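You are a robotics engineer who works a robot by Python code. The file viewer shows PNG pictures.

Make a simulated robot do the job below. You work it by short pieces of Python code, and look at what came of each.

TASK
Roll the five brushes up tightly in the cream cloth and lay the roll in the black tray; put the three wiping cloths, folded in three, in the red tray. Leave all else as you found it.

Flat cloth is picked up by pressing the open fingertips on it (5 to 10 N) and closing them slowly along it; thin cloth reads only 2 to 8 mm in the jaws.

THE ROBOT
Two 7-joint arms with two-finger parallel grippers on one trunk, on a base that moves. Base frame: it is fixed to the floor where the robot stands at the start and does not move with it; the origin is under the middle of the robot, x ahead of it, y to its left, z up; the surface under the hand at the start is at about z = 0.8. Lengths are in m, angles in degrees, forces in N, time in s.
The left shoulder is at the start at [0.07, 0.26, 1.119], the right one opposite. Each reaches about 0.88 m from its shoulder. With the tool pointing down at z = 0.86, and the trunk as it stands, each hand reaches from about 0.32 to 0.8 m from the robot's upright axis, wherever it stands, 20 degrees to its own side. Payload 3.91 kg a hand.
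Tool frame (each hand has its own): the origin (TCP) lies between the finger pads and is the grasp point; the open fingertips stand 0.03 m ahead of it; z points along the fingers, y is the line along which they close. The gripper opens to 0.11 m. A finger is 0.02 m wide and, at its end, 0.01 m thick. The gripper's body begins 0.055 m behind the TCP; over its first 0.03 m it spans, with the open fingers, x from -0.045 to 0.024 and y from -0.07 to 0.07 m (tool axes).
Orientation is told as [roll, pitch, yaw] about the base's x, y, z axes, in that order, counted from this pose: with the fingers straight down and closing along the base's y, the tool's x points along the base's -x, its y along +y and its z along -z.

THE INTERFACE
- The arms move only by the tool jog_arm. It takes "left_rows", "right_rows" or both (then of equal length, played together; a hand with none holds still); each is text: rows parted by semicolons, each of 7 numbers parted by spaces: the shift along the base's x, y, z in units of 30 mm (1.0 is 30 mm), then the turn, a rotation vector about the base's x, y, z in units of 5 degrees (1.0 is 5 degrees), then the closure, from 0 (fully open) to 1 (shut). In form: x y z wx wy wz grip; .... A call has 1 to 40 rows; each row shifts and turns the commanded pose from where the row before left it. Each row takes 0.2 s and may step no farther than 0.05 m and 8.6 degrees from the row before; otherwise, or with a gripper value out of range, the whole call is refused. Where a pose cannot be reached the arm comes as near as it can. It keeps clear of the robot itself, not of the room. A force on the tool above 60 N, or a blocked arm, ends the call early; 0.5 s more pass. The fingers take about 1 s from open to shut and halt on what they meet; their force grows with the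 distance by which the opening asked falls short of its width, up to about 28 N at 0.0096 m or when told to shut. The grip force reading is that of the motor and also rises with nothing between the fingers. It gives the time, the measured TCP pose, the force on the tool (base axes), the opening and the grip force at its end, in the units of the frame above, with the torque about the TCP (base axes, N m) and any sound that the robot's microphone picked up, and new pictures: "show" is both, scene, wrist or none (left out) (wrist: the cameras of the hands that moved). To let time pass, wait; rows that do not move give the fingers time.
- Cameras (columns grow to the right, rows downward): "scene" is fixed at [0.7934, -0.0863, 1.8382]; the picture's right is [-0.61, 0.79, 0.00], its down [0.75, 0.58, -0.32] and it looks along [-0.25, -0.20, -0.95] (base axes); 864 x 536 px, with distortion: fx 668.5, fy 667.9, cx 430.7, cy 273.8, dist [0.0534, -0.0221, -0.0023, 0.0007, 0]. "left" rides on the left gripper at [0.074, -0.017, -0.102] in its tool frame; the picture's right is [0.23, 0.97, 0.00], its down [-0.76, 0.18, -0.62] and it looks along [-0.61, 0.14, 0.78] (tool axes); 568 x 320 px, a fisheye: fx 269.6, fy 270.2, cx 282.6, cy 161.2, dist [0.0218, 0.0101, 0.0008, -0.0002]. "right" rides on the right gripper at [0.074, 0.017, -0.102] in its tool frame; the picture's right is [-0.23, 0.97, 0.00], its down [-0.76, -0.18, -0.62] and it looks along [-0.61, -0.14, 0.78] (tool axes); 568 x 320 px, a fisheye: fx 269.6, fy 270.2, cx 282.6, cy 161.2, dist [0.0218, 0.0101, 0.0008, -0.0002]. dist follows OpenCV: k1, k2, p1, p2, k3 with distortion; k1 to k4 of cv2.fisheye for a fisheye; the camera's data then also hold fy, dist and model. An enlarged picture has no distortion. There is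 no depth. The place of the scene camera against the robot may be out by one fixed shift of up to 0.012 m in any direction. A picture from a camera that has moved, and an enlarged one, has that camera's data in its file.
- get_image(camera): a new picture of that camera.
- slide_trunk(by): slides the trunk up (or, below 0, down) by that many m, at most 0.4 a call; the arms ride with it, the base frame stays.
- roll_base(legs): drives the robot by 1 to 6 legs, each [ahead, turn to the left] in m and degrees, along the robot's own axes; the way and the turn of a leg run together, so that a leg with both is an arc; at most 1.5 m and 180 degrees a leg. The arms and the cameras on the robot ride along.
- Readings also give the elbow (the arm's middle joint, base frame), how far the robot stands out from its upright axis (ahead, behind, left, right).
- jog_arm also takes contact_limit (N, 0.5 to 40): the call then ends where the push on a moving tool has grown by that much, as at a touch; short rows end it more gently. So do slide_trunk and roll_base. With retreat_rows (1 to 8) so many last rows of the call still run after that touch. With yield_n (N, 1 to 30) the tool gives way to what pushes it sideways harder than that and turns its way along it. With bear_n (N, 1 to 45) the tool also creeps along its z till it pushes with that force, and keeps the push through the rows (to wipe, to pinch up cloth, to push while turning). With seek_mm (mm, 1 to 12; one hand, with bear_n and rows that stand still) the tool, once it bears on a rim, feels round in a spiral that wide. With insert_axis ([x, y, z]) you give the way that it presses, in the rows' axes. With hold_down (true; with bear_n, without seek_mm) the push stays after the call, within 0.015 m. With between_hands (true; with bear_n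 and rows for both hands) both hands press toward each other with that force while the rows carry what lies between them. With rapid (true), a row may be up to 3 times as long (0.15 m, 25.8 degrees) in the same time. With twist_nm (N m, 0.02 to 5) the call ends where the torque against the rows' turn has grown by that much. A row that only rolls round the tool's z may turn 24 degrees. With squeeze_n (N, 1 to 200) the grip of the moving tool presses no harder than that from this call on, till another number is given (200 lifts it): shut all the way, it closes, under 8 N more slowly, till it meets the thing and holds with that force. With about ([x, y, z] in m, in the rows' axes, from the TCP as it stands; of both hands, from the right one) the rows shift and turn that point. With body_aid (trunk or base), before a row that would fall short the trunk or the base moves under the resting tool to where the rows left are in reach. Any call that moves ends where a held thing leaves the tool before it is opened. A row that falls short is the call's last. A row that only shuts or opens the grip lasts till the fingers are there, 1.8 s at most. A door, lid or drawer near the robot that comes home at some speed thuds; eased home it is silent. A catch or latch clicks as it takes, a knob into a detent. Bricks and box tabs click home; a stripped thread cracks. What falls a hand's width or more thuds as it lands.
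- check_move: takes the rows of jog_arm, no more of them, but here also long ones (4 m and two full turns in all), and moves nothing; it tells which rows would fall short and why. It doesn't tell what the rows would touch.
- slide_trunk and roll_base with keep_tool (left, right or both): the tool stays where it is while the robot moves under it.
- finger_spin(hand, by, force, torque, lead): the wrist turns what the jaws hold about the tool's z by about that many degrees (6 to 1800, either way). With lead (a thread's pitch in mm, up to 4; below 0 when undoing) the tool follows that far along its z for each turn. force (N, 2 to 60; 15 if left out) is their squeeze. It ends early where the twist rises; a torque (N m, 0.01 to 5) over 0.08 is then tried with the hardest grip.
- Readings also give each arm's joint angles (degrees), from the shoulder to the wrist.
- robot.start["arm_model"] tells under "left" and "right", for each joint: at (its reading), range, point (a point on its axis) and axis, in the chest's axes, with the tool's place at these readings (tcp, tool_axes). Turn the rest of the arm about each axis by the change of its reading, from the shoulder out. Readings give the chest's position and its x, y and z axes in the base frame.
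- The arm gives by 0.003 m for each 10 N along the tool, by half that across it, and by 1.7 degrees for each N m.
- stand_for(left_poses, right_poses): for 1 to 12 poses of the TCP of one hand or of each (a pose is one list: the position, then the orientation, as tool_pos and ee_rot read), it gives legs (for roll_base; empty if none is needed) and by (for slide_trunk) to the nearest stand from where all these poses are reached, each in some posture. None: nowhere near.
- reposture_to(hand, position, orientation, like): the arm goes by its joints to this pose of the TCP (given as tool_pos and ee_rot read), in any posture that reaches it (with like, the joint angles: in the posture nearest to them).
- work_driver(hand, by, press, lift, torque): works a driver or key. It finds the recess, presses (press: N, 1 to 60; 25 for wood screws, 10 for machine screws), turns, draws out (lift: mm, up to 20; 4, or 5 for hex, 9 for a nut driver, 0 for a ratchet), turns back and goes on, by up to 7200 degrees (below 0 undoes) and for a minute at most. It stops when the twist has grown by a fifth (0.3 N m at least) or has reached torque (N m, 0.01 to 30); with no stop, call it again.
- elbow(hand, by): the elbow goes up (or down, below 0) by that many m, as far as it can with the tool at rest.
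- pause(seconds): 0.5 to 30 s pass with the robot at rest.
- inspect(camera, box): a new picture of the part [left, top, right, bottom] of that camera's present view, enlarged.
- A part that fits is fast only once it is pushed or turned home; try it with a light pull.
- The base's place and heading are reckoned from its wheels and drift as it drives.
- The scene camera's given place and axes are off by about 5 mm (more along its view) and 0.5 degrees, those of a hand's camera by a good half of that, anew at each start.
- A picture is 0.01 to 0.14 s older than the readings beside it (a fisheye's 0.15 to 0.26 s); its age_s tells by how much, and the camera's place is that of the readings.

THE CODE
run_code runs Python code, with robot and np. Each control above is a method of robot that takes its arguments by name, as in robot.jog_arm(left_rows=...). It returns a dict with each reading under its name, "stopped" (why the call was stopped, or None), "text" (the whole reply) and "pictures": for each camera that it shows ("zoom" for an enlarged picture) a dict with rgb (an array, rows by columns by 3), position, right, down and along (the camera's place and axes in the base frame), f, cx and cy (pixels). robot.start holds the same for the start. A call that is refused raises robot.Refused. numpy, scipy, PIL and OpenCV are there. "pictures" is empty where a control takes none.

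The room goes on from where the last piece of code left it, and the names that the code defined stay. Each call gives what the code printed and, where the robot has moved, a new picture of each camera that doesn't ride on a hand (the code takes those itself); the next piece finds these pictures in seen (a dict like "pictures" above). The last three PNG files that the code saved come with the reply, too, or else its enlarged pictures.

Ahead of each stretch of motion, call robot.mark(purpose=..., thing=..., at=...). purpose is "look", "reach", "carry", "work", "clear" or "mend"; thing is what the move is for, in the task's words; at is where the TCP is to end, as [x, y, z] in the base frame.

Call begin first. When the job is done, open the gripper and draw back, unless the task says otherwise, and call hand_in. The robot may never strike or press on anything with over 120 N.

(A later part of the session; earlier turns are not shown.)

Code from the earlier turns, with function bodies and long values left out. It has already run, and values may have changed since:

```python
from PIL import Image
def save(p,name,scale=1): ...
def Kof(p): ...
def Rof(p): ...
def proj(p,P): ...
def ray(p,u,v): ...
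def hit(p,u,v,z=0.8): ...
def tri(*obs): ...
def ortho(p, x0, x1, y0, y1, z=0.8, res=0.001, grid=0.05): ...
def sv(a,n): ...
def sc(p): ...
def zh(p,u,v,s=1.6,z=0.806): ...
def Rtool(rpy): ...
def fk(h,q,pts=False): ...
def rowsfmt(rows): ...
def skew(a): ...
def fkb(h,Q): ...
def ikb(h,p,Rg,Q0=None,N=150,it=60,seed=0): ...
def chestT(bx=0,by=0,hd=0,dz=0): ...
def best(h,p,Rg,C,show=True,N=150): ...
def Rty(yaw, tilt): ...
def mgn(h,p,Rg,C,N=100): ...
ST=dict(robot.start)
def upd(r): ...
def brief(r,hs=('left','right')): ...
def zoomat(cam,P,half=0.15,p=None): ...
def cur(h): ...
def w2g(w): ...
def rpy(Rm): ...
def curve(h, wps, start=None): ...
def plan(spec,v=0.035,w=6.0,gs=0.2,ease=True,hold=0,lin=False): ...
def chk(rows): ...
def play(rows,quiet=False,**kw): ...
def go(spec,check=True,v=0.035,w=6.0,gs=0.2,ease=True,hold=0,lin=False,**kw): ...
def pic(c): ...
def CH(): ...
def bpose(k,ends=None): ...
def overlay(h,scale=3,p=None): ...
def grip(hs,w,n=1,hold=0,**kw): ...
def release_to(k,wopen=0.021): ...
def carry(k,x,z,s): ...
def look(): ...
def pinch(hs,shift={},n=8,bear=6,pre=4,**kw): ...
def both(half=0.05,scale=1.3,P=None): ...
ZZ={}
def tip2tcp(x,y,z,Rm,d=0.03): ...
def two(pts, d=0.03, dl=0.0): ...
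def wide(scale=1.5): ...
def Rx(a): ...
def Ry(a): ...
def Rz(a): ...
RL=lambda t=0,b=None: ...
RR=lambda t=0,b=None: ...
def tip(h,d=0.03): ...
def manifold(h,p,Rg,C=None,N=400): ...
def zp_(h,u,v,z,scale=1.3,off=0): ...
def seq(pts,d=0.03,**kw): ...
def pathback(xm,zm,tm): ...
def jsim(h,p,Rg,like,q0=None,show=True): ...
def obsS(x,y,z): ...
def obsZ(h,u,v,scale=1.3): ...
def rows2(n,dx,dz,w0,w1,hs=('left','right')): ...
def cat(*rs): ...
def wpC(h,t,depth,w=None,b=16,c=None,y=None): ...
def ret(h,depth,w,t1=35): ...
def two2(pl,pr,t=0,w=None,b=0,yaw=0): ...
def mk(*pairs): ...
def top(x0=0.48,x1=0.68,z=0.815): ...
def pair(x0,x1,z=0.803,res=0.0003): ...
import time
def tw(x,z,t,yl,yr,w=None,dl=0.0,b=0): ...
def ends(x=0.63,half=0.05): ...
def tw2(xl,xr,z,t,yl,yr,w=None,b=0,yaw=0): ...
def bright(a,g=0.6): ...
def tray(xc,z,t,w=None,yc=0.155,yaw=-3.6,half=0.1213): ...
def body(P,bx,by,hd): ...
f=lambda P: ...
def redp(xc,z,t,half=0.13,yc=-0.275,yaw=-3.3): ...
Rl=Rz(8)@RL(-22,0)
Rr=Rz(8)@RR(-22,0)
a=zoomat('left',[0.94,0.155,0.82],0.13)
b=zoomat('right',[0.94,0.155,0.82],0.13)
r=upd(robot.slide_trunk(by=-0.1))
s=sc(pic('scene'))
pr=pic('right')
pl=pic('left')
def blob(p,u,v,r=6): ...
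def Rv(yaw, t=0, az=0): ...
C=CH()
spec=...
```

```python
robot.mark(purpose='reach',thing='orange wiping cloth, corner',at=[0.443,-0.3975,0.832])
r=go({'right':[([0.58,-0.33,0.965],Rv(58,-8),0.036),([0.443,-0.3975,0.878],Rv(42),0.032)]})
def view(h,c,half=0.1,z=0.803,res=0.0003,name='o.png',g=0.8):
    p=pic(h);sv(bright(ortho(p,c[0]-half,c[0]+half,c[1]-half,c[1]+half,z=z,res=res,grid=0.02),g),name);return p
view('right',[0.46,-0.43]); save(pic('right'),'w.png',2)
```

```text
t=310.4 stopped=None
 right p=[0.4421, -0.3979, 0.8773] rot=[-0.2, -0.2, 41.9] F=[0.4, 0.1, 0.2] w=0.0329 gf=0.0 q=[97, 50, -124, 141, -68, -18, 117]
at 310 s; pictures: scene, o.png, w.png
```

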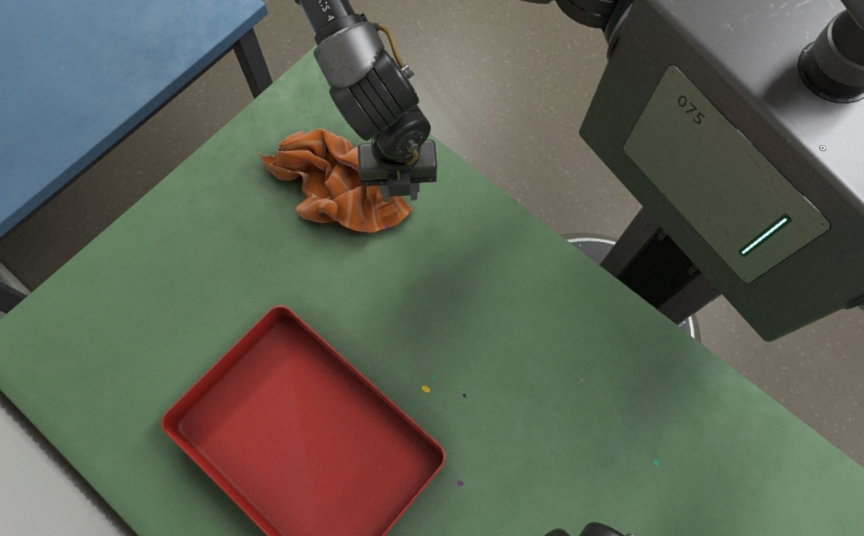

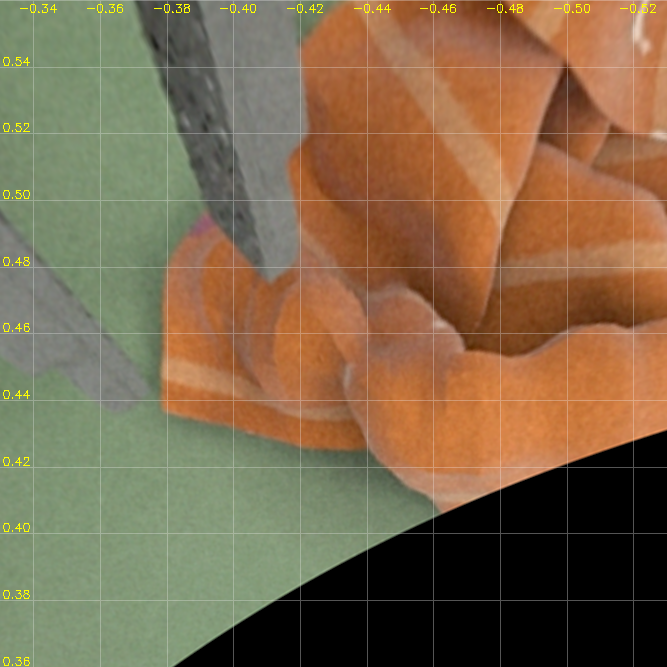

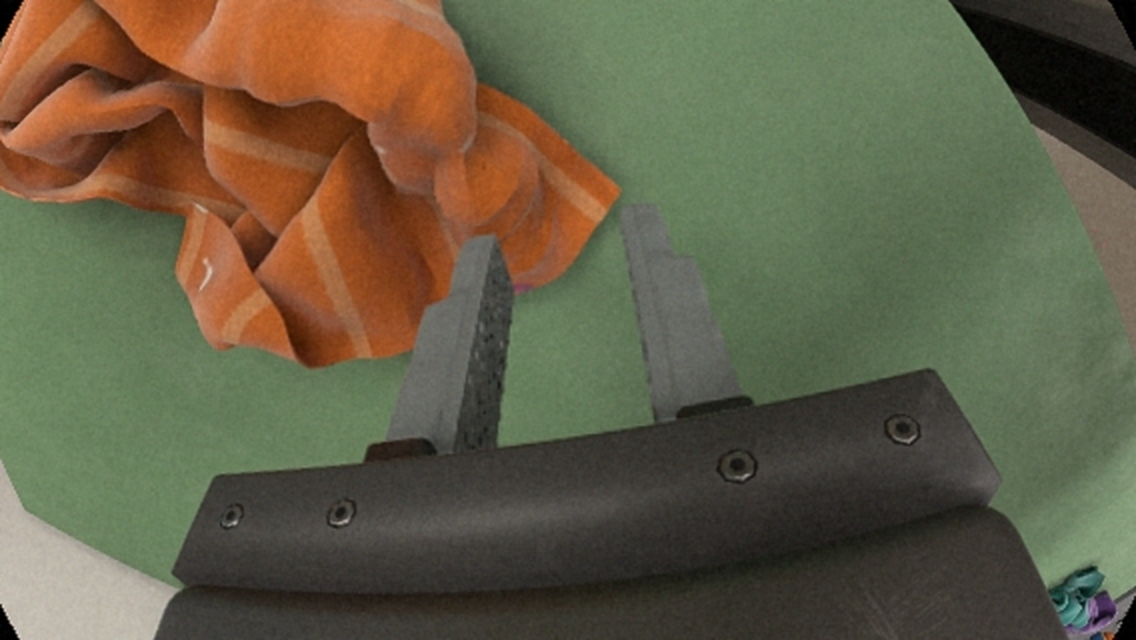

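```python
d=np.array([np.sin(np.radians(42)),-np.cos(np.radians(42)),0])
r=go({'right':[([0.443,-0.3885,0.8345],Rv(42),0.032)]},v=0.02,quiet=True)
r=pinch(['right'],{'right':d*0.013},n=7,squeeze_n=200)
def hz(h,half=0.05,name='z.png',s=1.4):
    p,Rm=cur(h);z=zoomat(h,p+Rm[:,2]*0.025,half);ZZ[h]=z;a=bright(z['rgb'],0.85)
    Image.fromarray(a).resize((int(a.shape[1]*s),int(a.shape[0]*s)),Image.LANCZOS).save(name)
hz('right')
```

```text
t=314.7 stopped=None
 right p=[0.452, -0.3974, 0.8319] rot=[0.0, -0.1, 42.4] F=[-0.9, 0.8, 6.0] w=0.004 gf=3.4 q=[90, 48, -125, 133, -63, -23, 110]
at 315 s; pictures: scene, z.png
```

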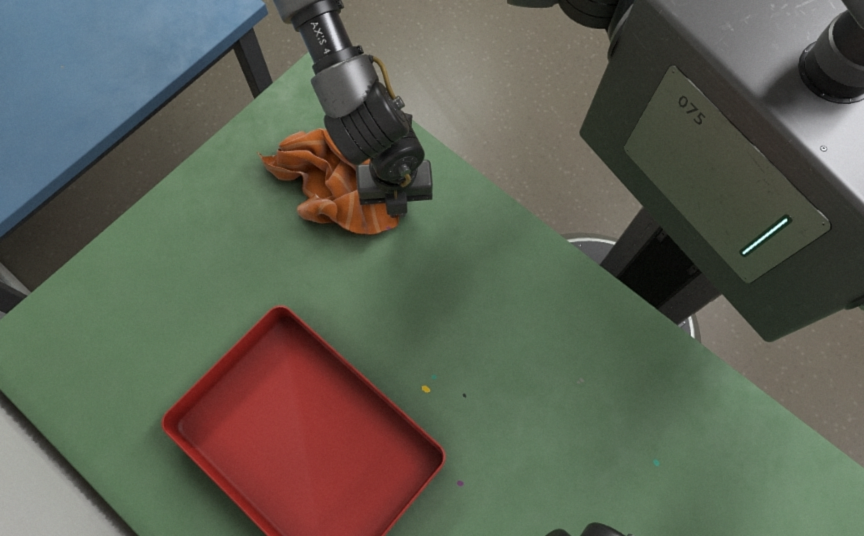

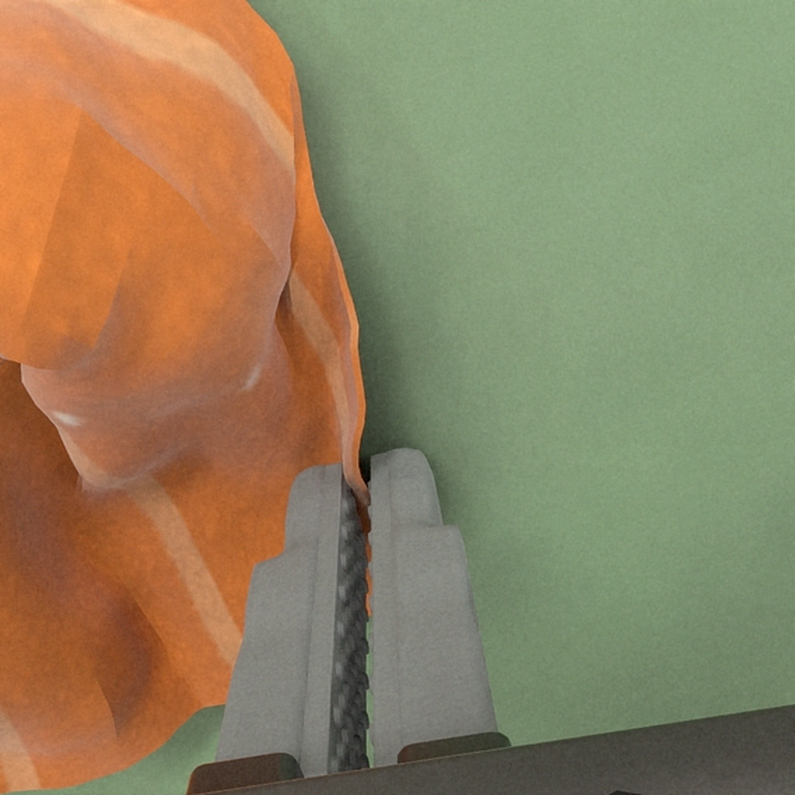

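```python
C=CH()
for t in(0,-20,-40,-60):
    for p in([0.60,-0.18,1.22],[0.58,-0.28,1.22]):
        Rm=Rv(75,t,-15);print(t,p,best('right',tip2tcp(*p,Rm),Rm,C,N=80))
for t in(-25,-40):
    spec={'right':[([0.50,-0.40,0.93],Rv(48,-4,-15),None),([0.565,-0.33,1.10],Rv(60,t*0.6,-15),None),(tip2tcp(0.60,-0.22,1.22,Rv(75,t,-15)),Rv(75,t,-15),None)]}
    print(t,chk(plan(spec)))
```

```text
0 [0.6, -0.18, 1.22] (18, [146, 9, -109, 105, -66, 51, 95], [0.41, -0.36, 1.53])
0 [0.58, -0.28, 1.22] (14, [148, 22, -114, 111, -70, 49, 84], [0.37, -0.43, 1.52])
-20 [0.6, -0.18, 1.22] (19, [151, 11, -105, 120, -62, 31, 110], [0.38, -0.36, 1.54])
-20 [0.58, -0.28, 1.22] (17, [152, 26, -109, 127, -66, 30, 100], [0.34, -0.45, 1.53])
-40 [0.6, -0.18, 1.22] (9, [157, 7, -103, 135, -63, 12, 126], [0.35, -0.33, 1.57])
-40 [0.58, -0.28, 1.22] (1, [169, 18, -125, 143, -48, 7, 114], [0.27, -0.38, 1.57])
-60 [0.6, -0.18, 1.22] None
-60 [0.58, -0.28, 1.22] None
-25 every row is in reach
-40 every row is in reach
at 315 s; pictures: scene
```

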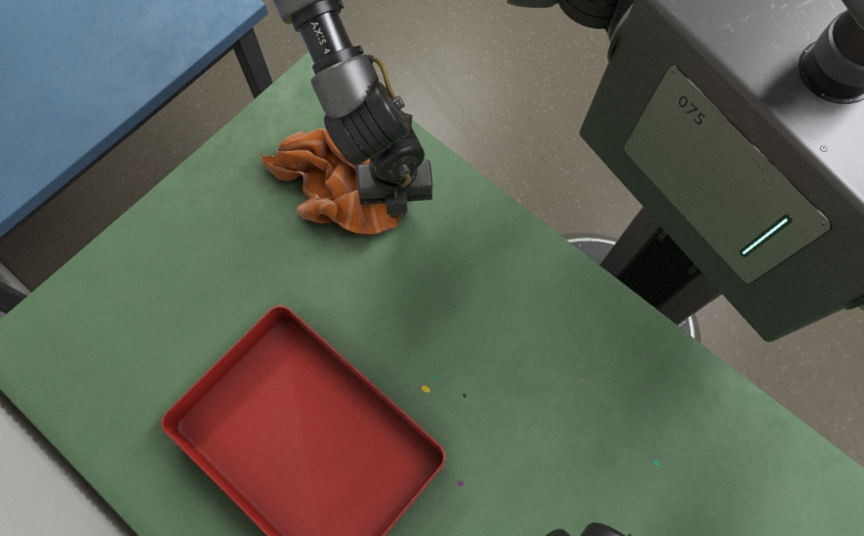

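```python
robot.mark(purpose='work',thing='orange wiping cloth, shake out by a corner',at=[0.58,-0.07,1.25])
spec={'right':[([0.495,-0.40,0.93],Rv(48,-3,-15),None),([0.555,-0.31,1.12],Rv(62,-8,-15),None),(tip2tcp(0.585,-0.07,1.225,Rv(85,-12,0)),Rv(85,-12,0),None)]}
r=go(spec,v=0.04)
zs=zoomat('scene',[0.585,-0.07,1.0],0.14);Image.fromarray(bright(zs['rgb'],0.8)).save('zs.png')
wide(1.5)
```

```text
t=318.6 stopped=None
 right p=[0.5796, -0.0704, 1.2524] rot=[-11.7, -0.6, 84.9] F=[0.5, 0.1, -0.2] w=0.0025 gf=28.3 q=[145, 0, -93, 108, -67, 39, 104]
at 319 s; pictures: scene, zs.png, wide.png
```

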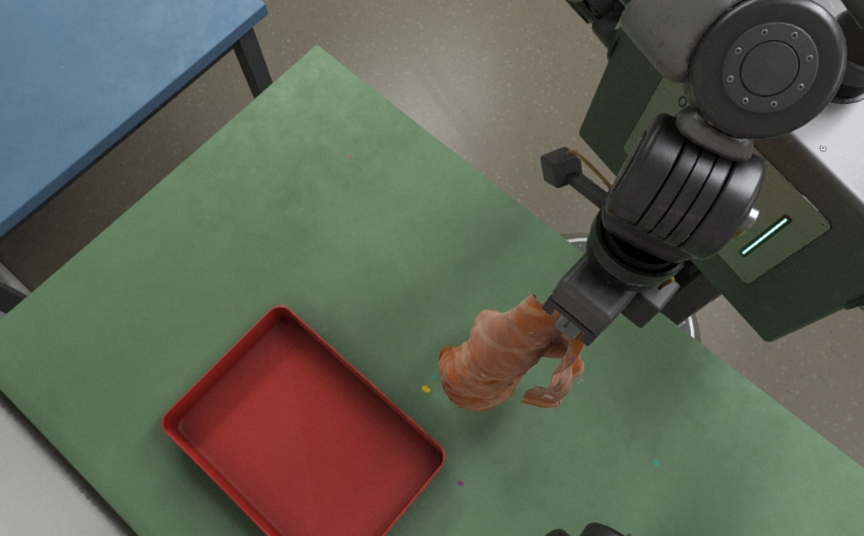

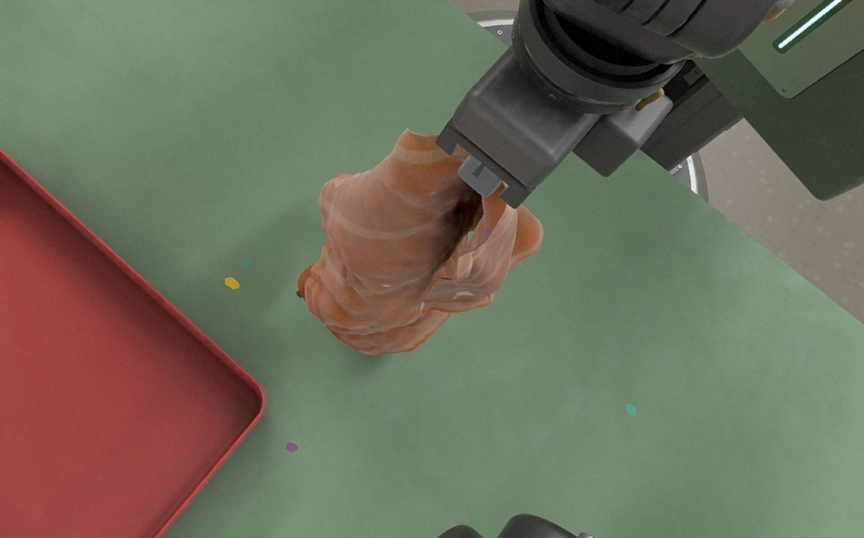

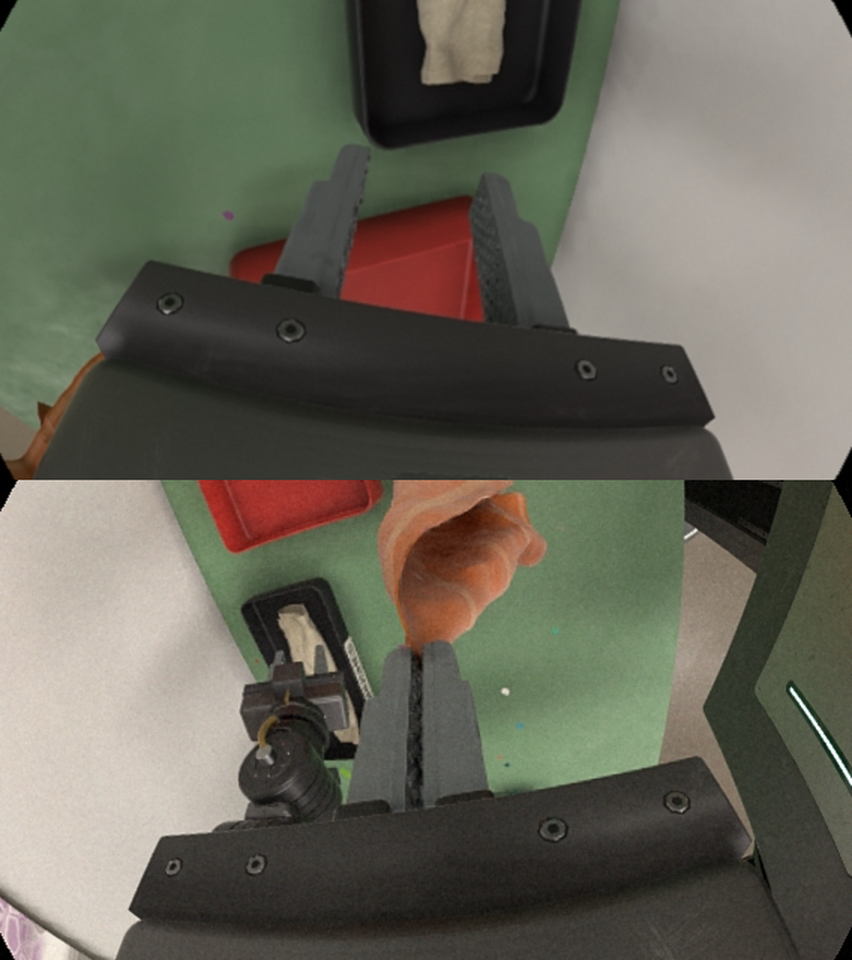

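```python
zs=sc(robot.inspect(camera='scene',box=[420,270,630,420])['pictures']['zoom']);Image.fromarray(bright(zs['rgb'],0.8)).resize((1296,int(1296*zs['rgb'].shape[0]/zs['rgb'].shape[1])),Image.LANCZOS).save('zs.png')
zr=robot.inspect(camera='right',box=[220,0,400,130])['pictures']['zoom'];Image.fromarray(bright(zr['rgb'],0.8)).resize((1136,int(1136*zr['rgb'].shape[0]/zr['rgb'].shape[1])),Image.LANCZOS).save('z.png')
print(zs['rgb'].shape,zr['rgb'].shape)
```

```text
(538, 864, 3) (568, 568, 3)
at 322 s; pictures: zs.png, z.png
```

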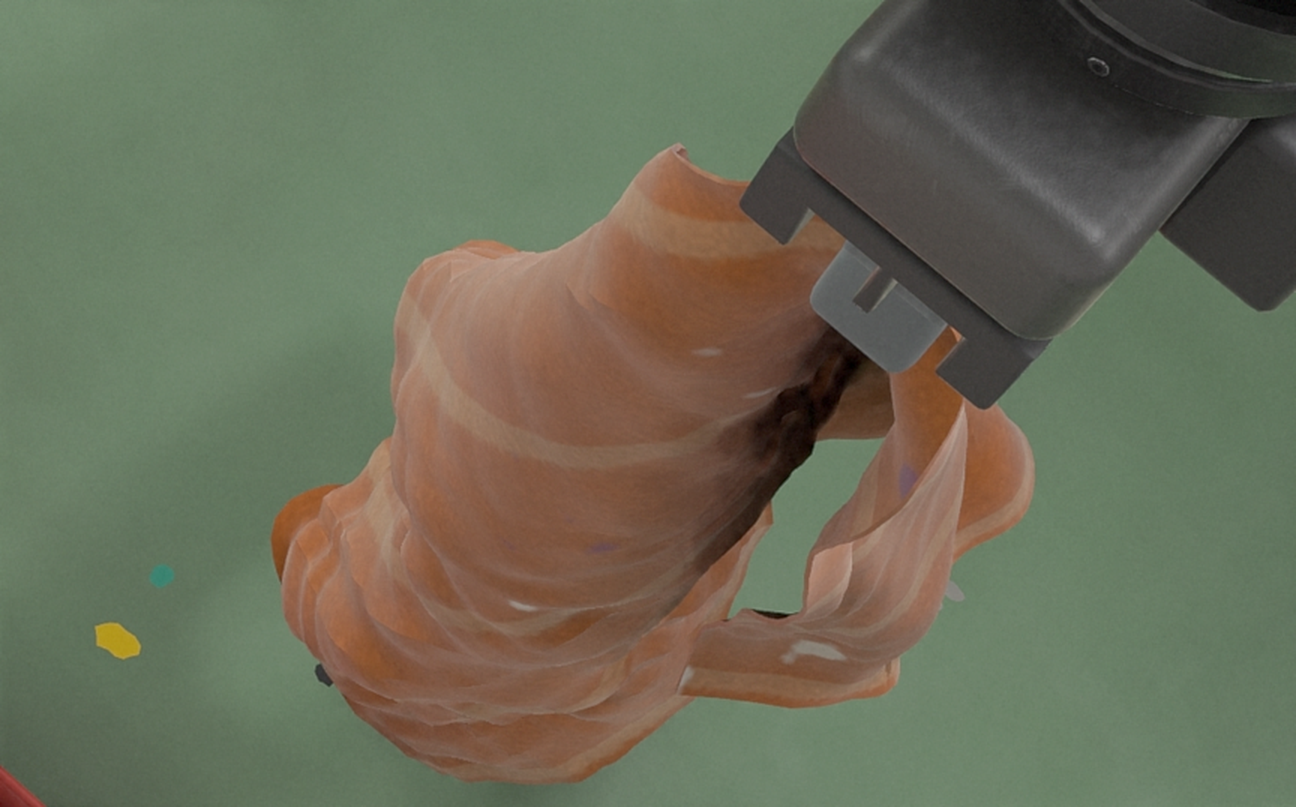

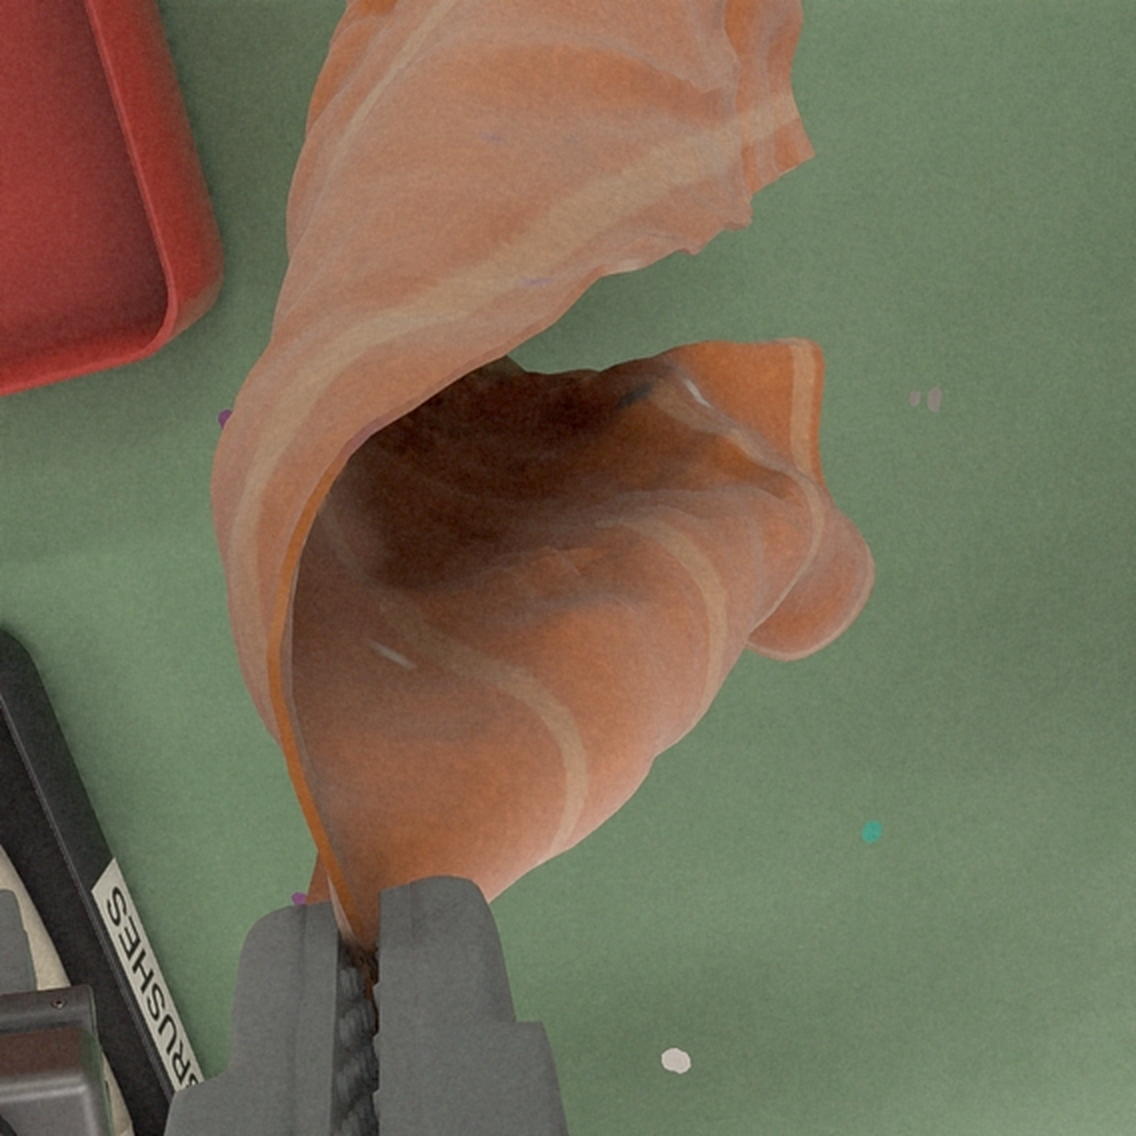

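```python
S=lambda u,v:(zs,u/1.5,v/1.5);Rr_=lambda u,v:(zr,u/2,v/2)
print('spot1',tri(S(688,678),Rr_(692,388)))
print('spot2',tri(S(815,652),Rr_(692,388)))
print('D',tri(S(680,148),Rr_(813,157)))
print('bulge',tri(S(1033,470),Rr_(835,640)))
# epipolar samples of the scene's corner in the right picture
for z in(0.88,0.92,0.96,1.0,1.04):
    P=hit(zs,680/1.5,692/1.5,z);print(z,P.round(3),(proj(zr,[P])[0]*2).round(), np.linalg.norm(P-tip('right')).round(3))
```

```text
spot1 (array([ 0.57711416, -0.04233051,  0.86560573]), [0.0075, 0.0075])
spot2 (array([ 0.56663536, -0.0349409 ,  0.89761147]), [0.0088, 0.0088])
D (array([ 0.5365528 , -0.1165017 ,  1.10221871]), [0.0058, 0.0058])
bulge (array([ 0.53803641, -0.02189966,  1.0522295 ]), [0.0028, 0.0028])
0.88 [ 0.589 -0.048  0.88 ] [628. 371.] 0.344
0.92 [ 0.597 -0.05   0.92 ] [587. 412.] 0.304
0.96 [ 0.605 -0.051  0.96 ] [539. 460.] 0.264
1.0 [ 0.613 -0.052  1.   ] [484. 515.] 0.225
1.04 [ 0.621 -0.053  1.04 ] [420. 581.] 0.187
at 322 s; pictures: none, as the robot has not moved
```

```python
C=CH()
for b in(30,45,60):
    for p in([0.62,-0.03,0.98],[0.62,-0.16,0.96],[0.66,-0.08,0.98],[0.66,-0.20,0.96]):
        Rm=RL(0,b);print(b,p,best('left',tip2tcp(*p,Rm),Rm,C,N=80))
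```

```text
30 [0.62, -0.03, 0.98] (4, [127, 22, -142, 140, -15, -15, 115], [0.69, 0.26, 1.41])
30 [0.62, -0.16, 0.96] (21, [102, 14, -106, 123, -48, -14, 123], [0.74, 0.18, 1.29])
30 [0.66, -0.08, 0.98] (16, [105, 29, -107, 128, -47, -8, 114], [0.73, 0.28, 1.3])
30 [0.66, -0.2, 0.96] (33, [105, 10, -111, 111, -41, -7, 117], [0.73, 0.16, 1.3])
45 [0.62, -0.03, 0.98] (1, [-63, 144, 37, 143, -4, -22, 94], [0.71, 0.34, 1.34])
45 [0.62, -0.16, 0.96] (16, [92, 24, -104, 128, -36, -26, 107], [0.75, 0.25, 1.22])
45 [0.66, -0.08, 0.98] (12, [80, 41, -83, 132, -51, -16, 99], [0.72, 0.36, 1.17])
45 [0.66, -0.2, 0.96] (28, [87, 22, -96, 116, -41, -20, 102], [0.74, 0.23, 1.19])
60 [0.62, -0.03, 0.98] (3, [93, 55, -123, 141, -4, -19, 74], [0.68, 0.44, 1.21])
60 [0.62, -0.16, 0.96] (15, [40, 23, -43, 129, -67, -30, 80], [0.64, 0.28, 0.96])
60 [0.66, -0.08, 0.98] (12, [39, 36, -34, 132, -68, -16, 80], [0.64, 0.36, 0.99])
60 [0.66, -0.2, 0.96] (26, [52, 25, -59, 118, -51, -26, 76], [0.68, 0.27, 1.01])
at 322 s; pictures: none, as the robot has not moved
```

```python
robot.mark(purpose='reach',thing='orange wiping cloth, second corner',at=[0.62,-0.19,0.98])
Rl=RL(0,38);Rr=Rv(85,-12,0)
r=go({'left':[(tip2tcp(0.655,-0.085,0.985,Rl),Rl,0.05)],'right':[(tip2tcp(0.615,-0.275,1.225,Rr),Rr,None)]},v=0.025,w=5)
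time.sleep(1.5)
save(pic('left'),'w.png',2)
zs=zoomat('scene',[0.615,-0.275,1.03],0.11);Image.fromarray(bright(zs['rgb'],0.8)).save('zs.png')
```

```text
t=325.0 stopped=None
 left p=[0.6548, -0.066, 1.0091] rot=[-0.1, -37.9, -90.1] F=[-0.1, -0.3, -0.1] w=0.0496 gf=0.0 q=[93, 35, -93, 131, -52, -13, 109]
 right p=[0.6077, -0.275, 1.254] rot=[-12.0, -1.0, 84.9] F=[0.0, 0.1, -0.1] w=0.0025 gf=28.1 q=[144, 24, -106, 113, -72, 37, 78]
at 327 s; pictures: scene, w.png, zs.png
```

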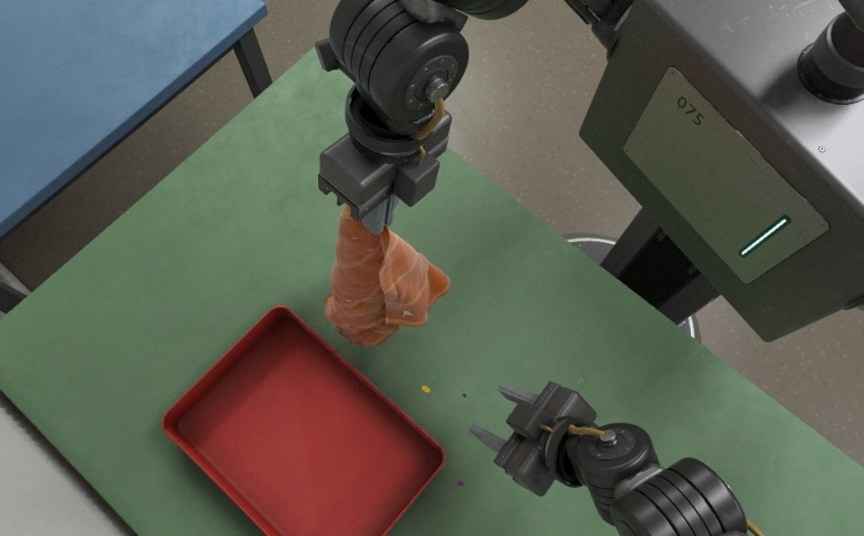

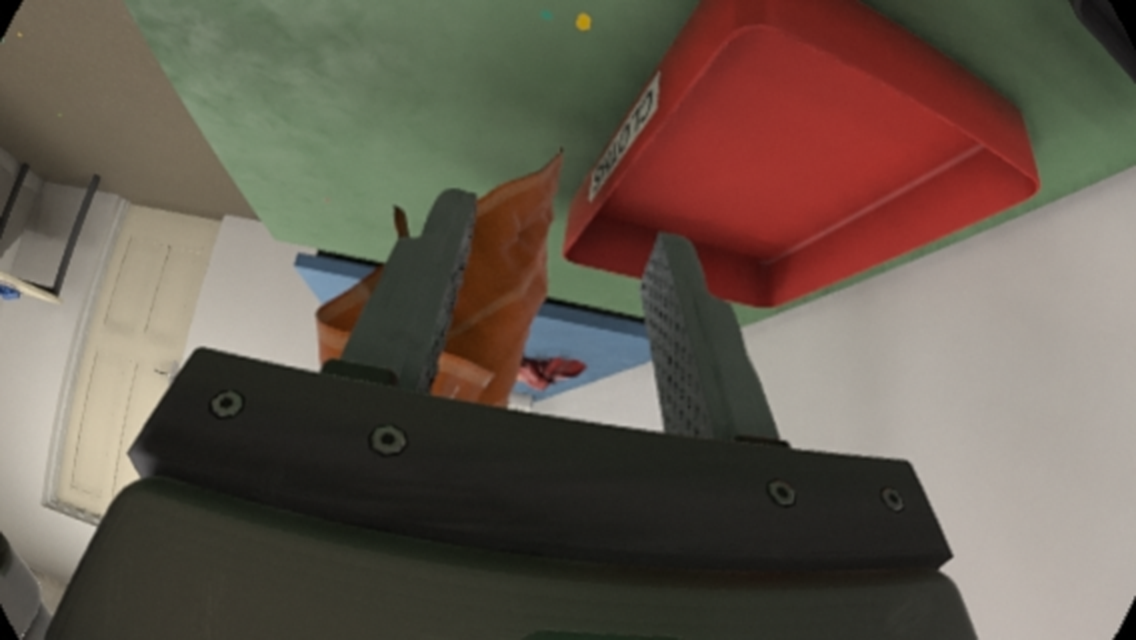

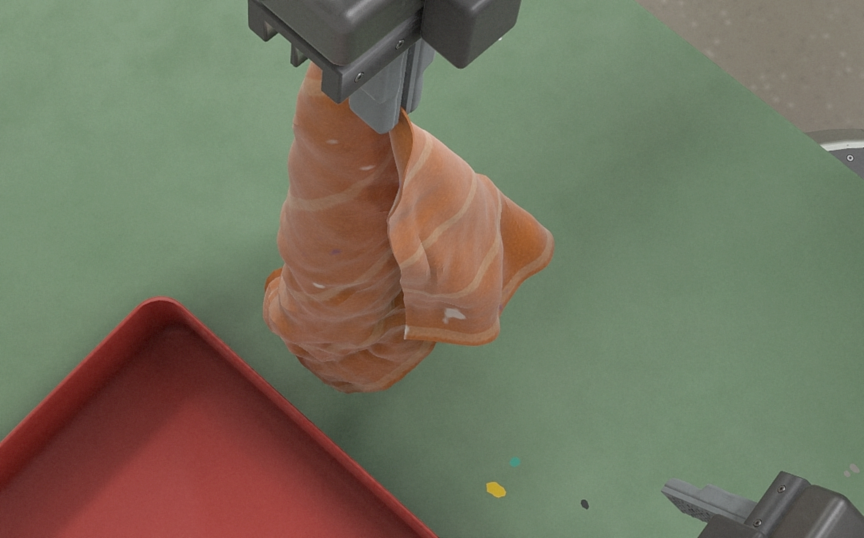

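```python
zs=zoomat('scene',[0.615,-0.265,1.0],0.07);zl=robot.inspect(camera='left',box=[150,60,310,220])['pictures']['zoom']
Image.fromarray(bright(zs['rgb'],0.8)).save('zs.png');Image.fromarray(bright(zl['rgb'],0.7)).resize((1136,1136),Image.LANCZOS).save('z.png')
```

```text
at 330 s; pictures: zs.png, z.png
```

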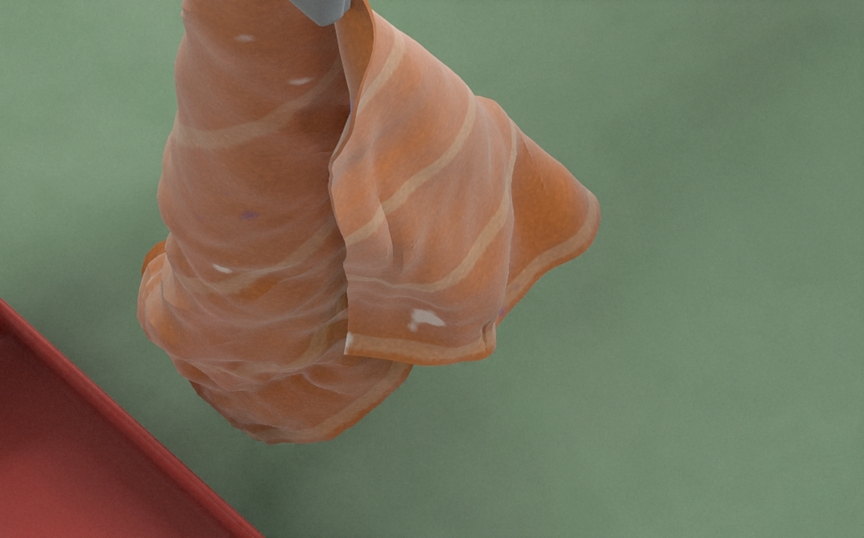

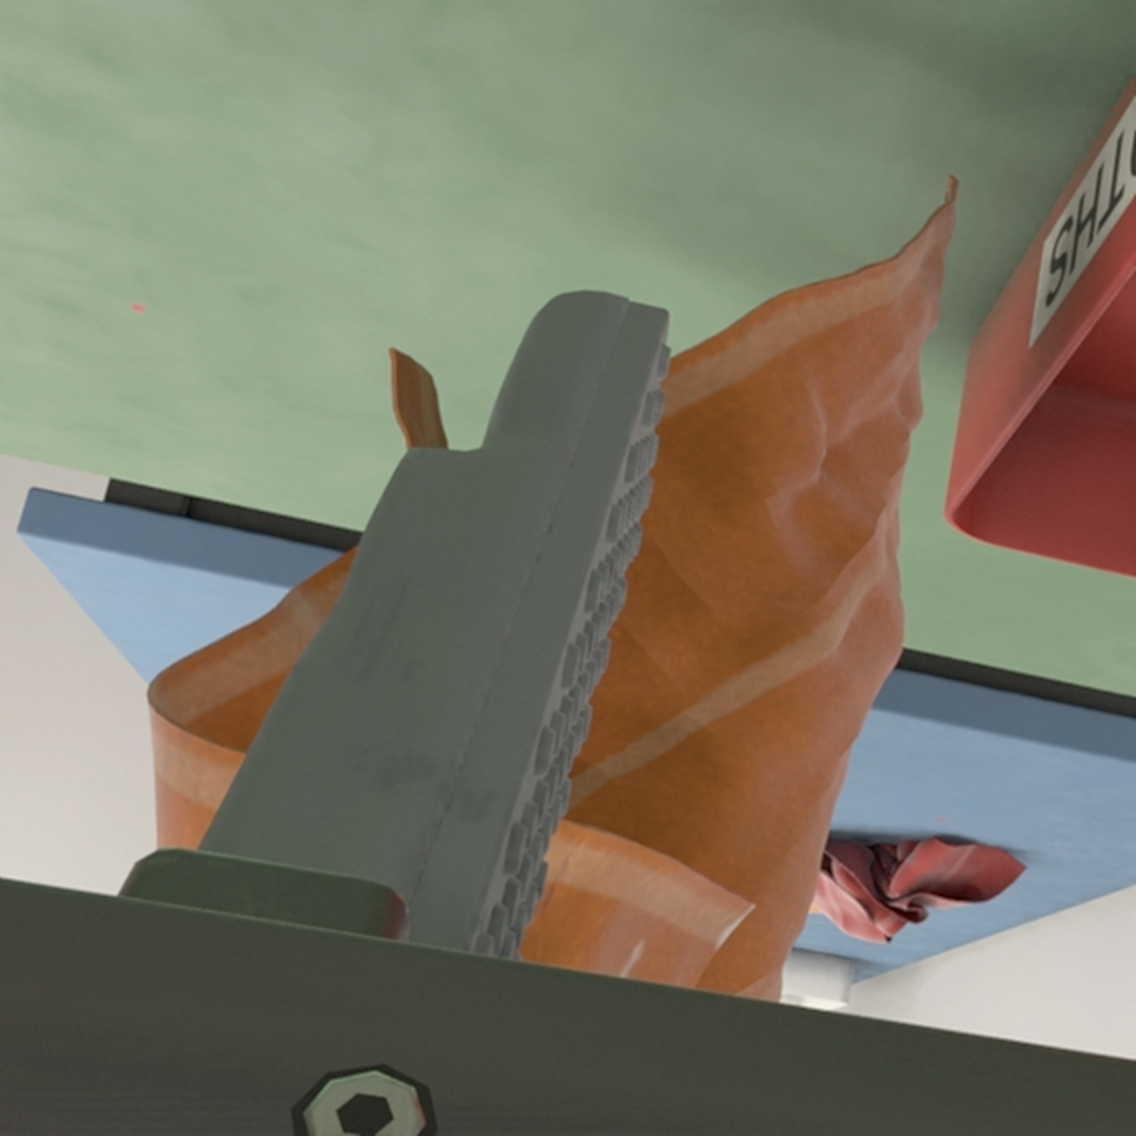

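```python
L=lambda u,v:(zl,u/2,v/2);S=lambda u,v:(zs,u,v)
B=tri(S(345,354),L(755,906));print('B',B,np.linalg.norm(B[0]-tip('right')))
print('spot',tri(S(430,318),L(632,958)))
print('fold',tri(S(599,212),L(150,690)))
for u,v in[(346,335),(346,300)]: print('AB hem',tri(S(u,v),L(720,946) if v>320 else L(700,985)))
print('BC hem',tri(S(470,362),L(570,822)),tri(S(420,364),L(650,842)))
print('C guess',[ (hit(zl,953/2,176/2,z).round(3)) for z in(0.83,0.85,0.87)])
```

```text
B (array([ 0.65276323, -0.2575285 ,  1.00613722]), [0.0002, 0.0002]) 0.2226316739336811
spot (array([ 0.63033485, -0.23928751,  1.02097551]), [0.0026, 0.0026])
fold (array([ 0.55358271, -0.22159396,  0.99266605]), [0.0007, 0.0007])
AB hem (array([ 0.64819987, -0.25982901,  1.01398966]), [0.0005, 0.0005])
AB hem (array([ 0.64297319, -0.26572106,  1.02157286]), [0.0025, 0.0025])
BC hem (array([ 0.62364615, -0.22238486,  1.00147192]), [0.004, 0.004]) (array([ 0.63555513, -0.23598836,  1.00055063]), [0.0032, 0.0032])
C guess [array([ 0.671, -0.292,  0.83 ]), array([ 0.668, -0.26 ,  0.85 ]), array([ 0.665, -0.228,  0.87 ])]
at 330 s; pictures: none, as the robot has not moved
```

```python
Rs=[Rv(85+a,-8,0) for a in(47,94,140)]
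wp=[(tip2tcp(0.615+0.025*k/3,-0.275+0.008*k/3,1.225,Rs[k-1]),Rs[k-1],None) for k in(1,2,3)]
r=go({'right':wp},v=0.02,w=8.3)
time.sleep(2.5)
zs=zoomat('scene',[0.63,-0.265,1.0],0.08);zl=robot.inspect(camera='left',box=[150,60,330,230])['pictures']['zoom']
Image.fromarray(bright(zs['rgb'],0.8)).save('zs.png');Image.fromarray(bright(zl['rgb'],0.7)).resize((1136,1136),Image.LANCZOS).save('z.png')
```

```text
t=334.5 stopped=None
 right p=[0.6363, -0.2671, 1.255] rot=[5.8, 5.4, -134.8] F=[0.1, -0.1, -0.2] w=0.0025 gf=28.0 q=[150, 16, -122, 105, -59, 44, -64]
at 336 s; pictures: scene, zs.png, z.png
```

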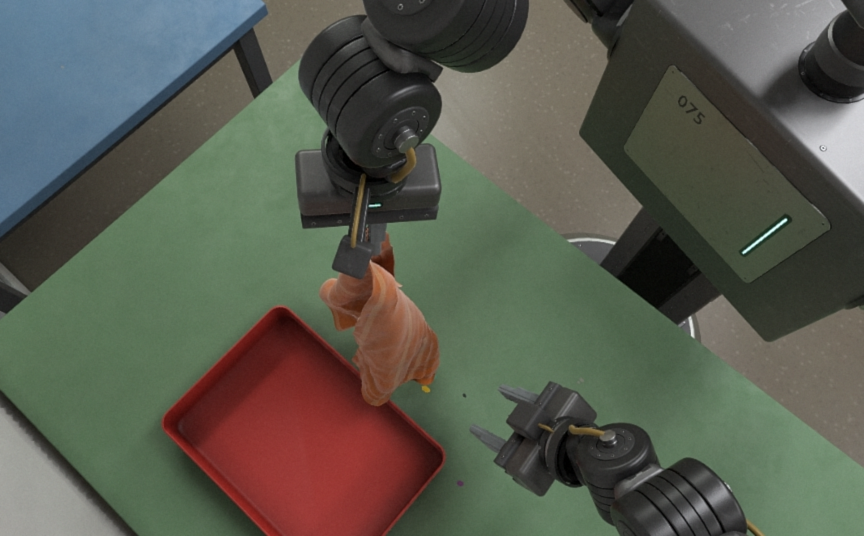

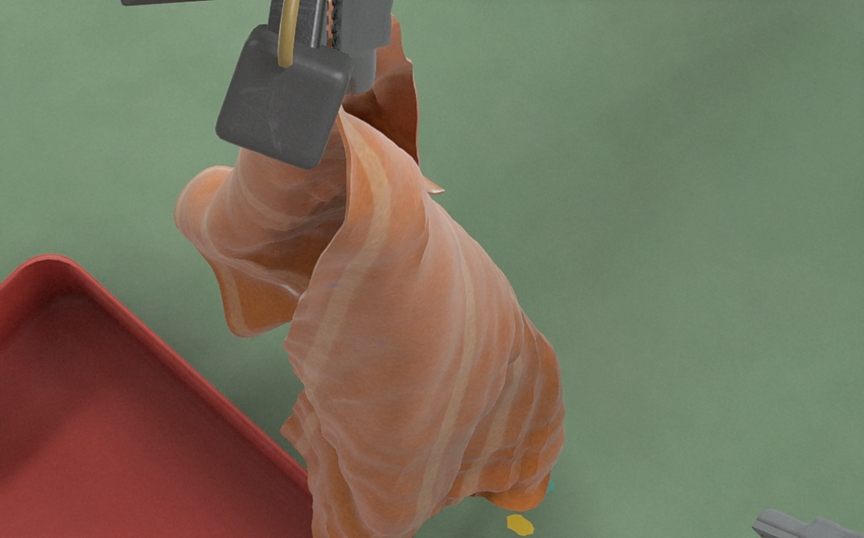

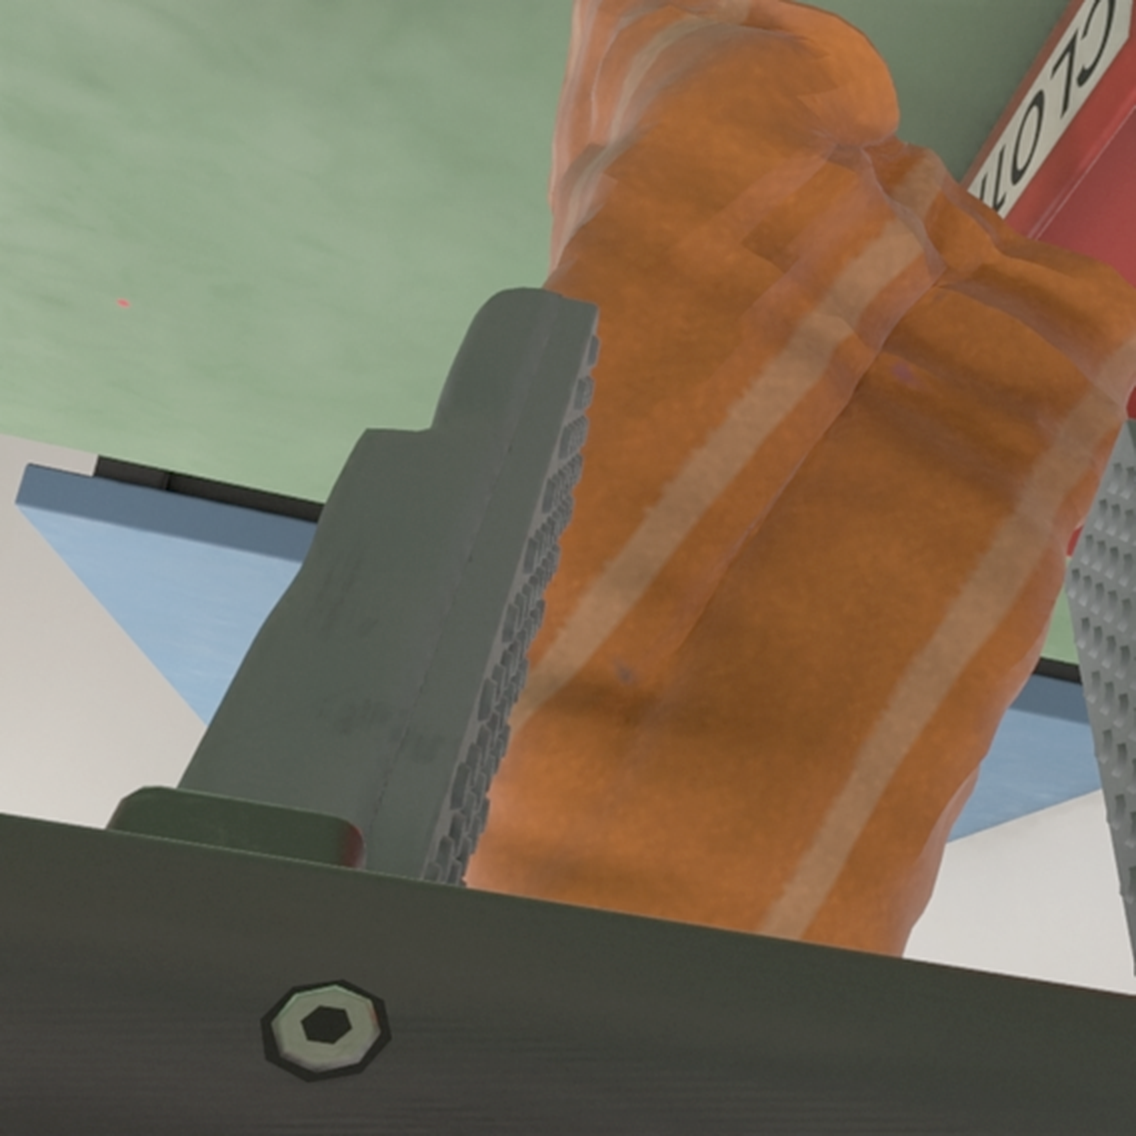

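```python
zs=zoomat('scene',[0.63,-0.265,1.0],0.11);Image.fromarray(bright(zs['rgb'],0.8)).save('zs.png')
wide(1.8)
print(hit(zs,0,0,1.0))
```

```text
[ 0.65708609 -0.55290889  1.        ]
at 336 s; pictures: zs.png, wide.png
```

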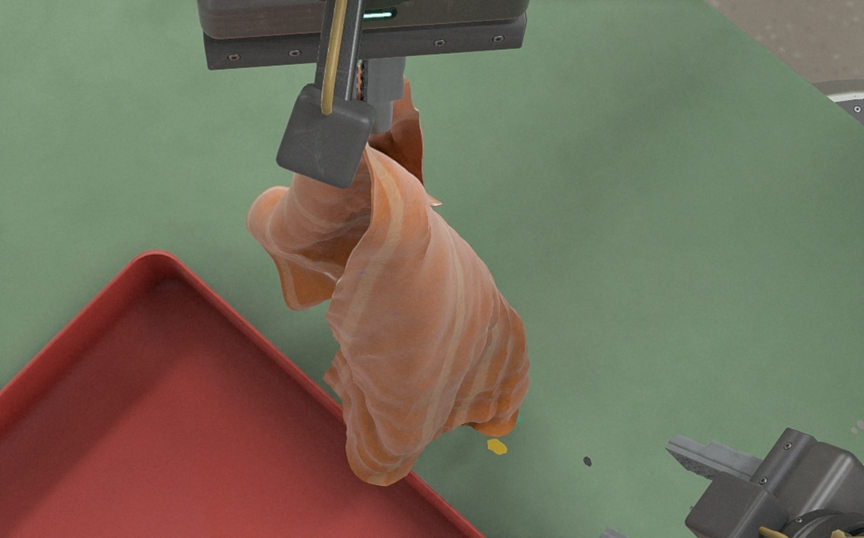

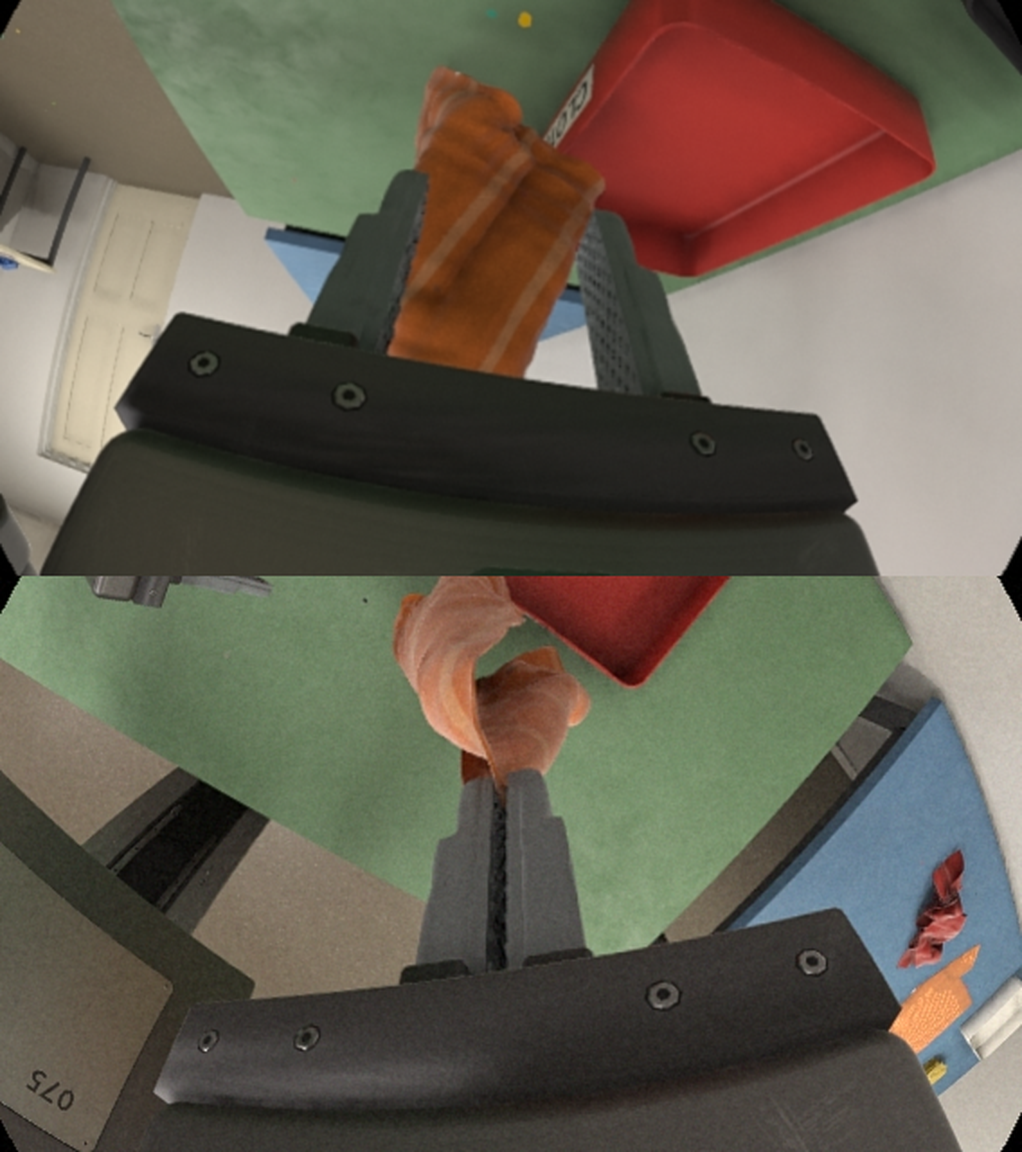

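```python
ax=tip('right');print('axis',ax)
for z in(0.99,1.006,1.02): print('B',hit(zs,442,204,z).round(3))
pl=pic('left');o=np.array(pl['position']);print('cam',o)
def at_y(p,u,v,y):
    d=ray(p,u,v);o=np.array(p['position']);return o+d*(y-o[1])/d[1]
for nm,u,v in[('near sil',470,880),('near sil2',550,290),('near sil3',575,5),('far sil',905,950),('far sil2',1130,350)]:
    print(nm,[at_y(zl,u/2,v/2,y).round(3) for y in(-0.2,-0.24)])
print('purple spot',tri((zl,903/2,372/2),(zs,415,440)))
pr=pic('right')
zr=zoomat('right',[0.62,-0.26,1.0],0.07);Image.fromarray(bright(zr['rgb'],0.8)).resize((900,900),Image.LANCZOS).save('z.png')
```

```text
axis [ 0.64043037 -0.26724319  1.22528604]
B [ 0.594 -0.272  0.99 ]
B [ 0.597 -0.269  1.006]
B [ 0.601 -0.265  1.02 ]
cam [0.6388 0.0542 1.046 ]
near sil [array([ 0.619, -0.2  ,  1.026]), array([ 0.616, -0.24 ,  1.022])]
near sil2 [array([ 0.612, -0.2  ,  0.921]), array([ 0.608, -0.24 ,  0.901])]
near sil3 [array([ 0.606, -0.2  ,  0.863]), array([ 0.601, -0.24 ,  0.835])]
far sil [array([ 0.691, -0.2  ,  1.026]), array([ 0.699, -0.24 ,  1.023])]
far sil2 [array([ 0.719, -0.2  ,  0.908]), array([ 0.732, -0.24 ,  0.887])]
purple spot (array([ 0.68961967, -0.21383007,  0.91350889]), [0.0107, 0.0107])
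at 336 s; pictures: z.png
```

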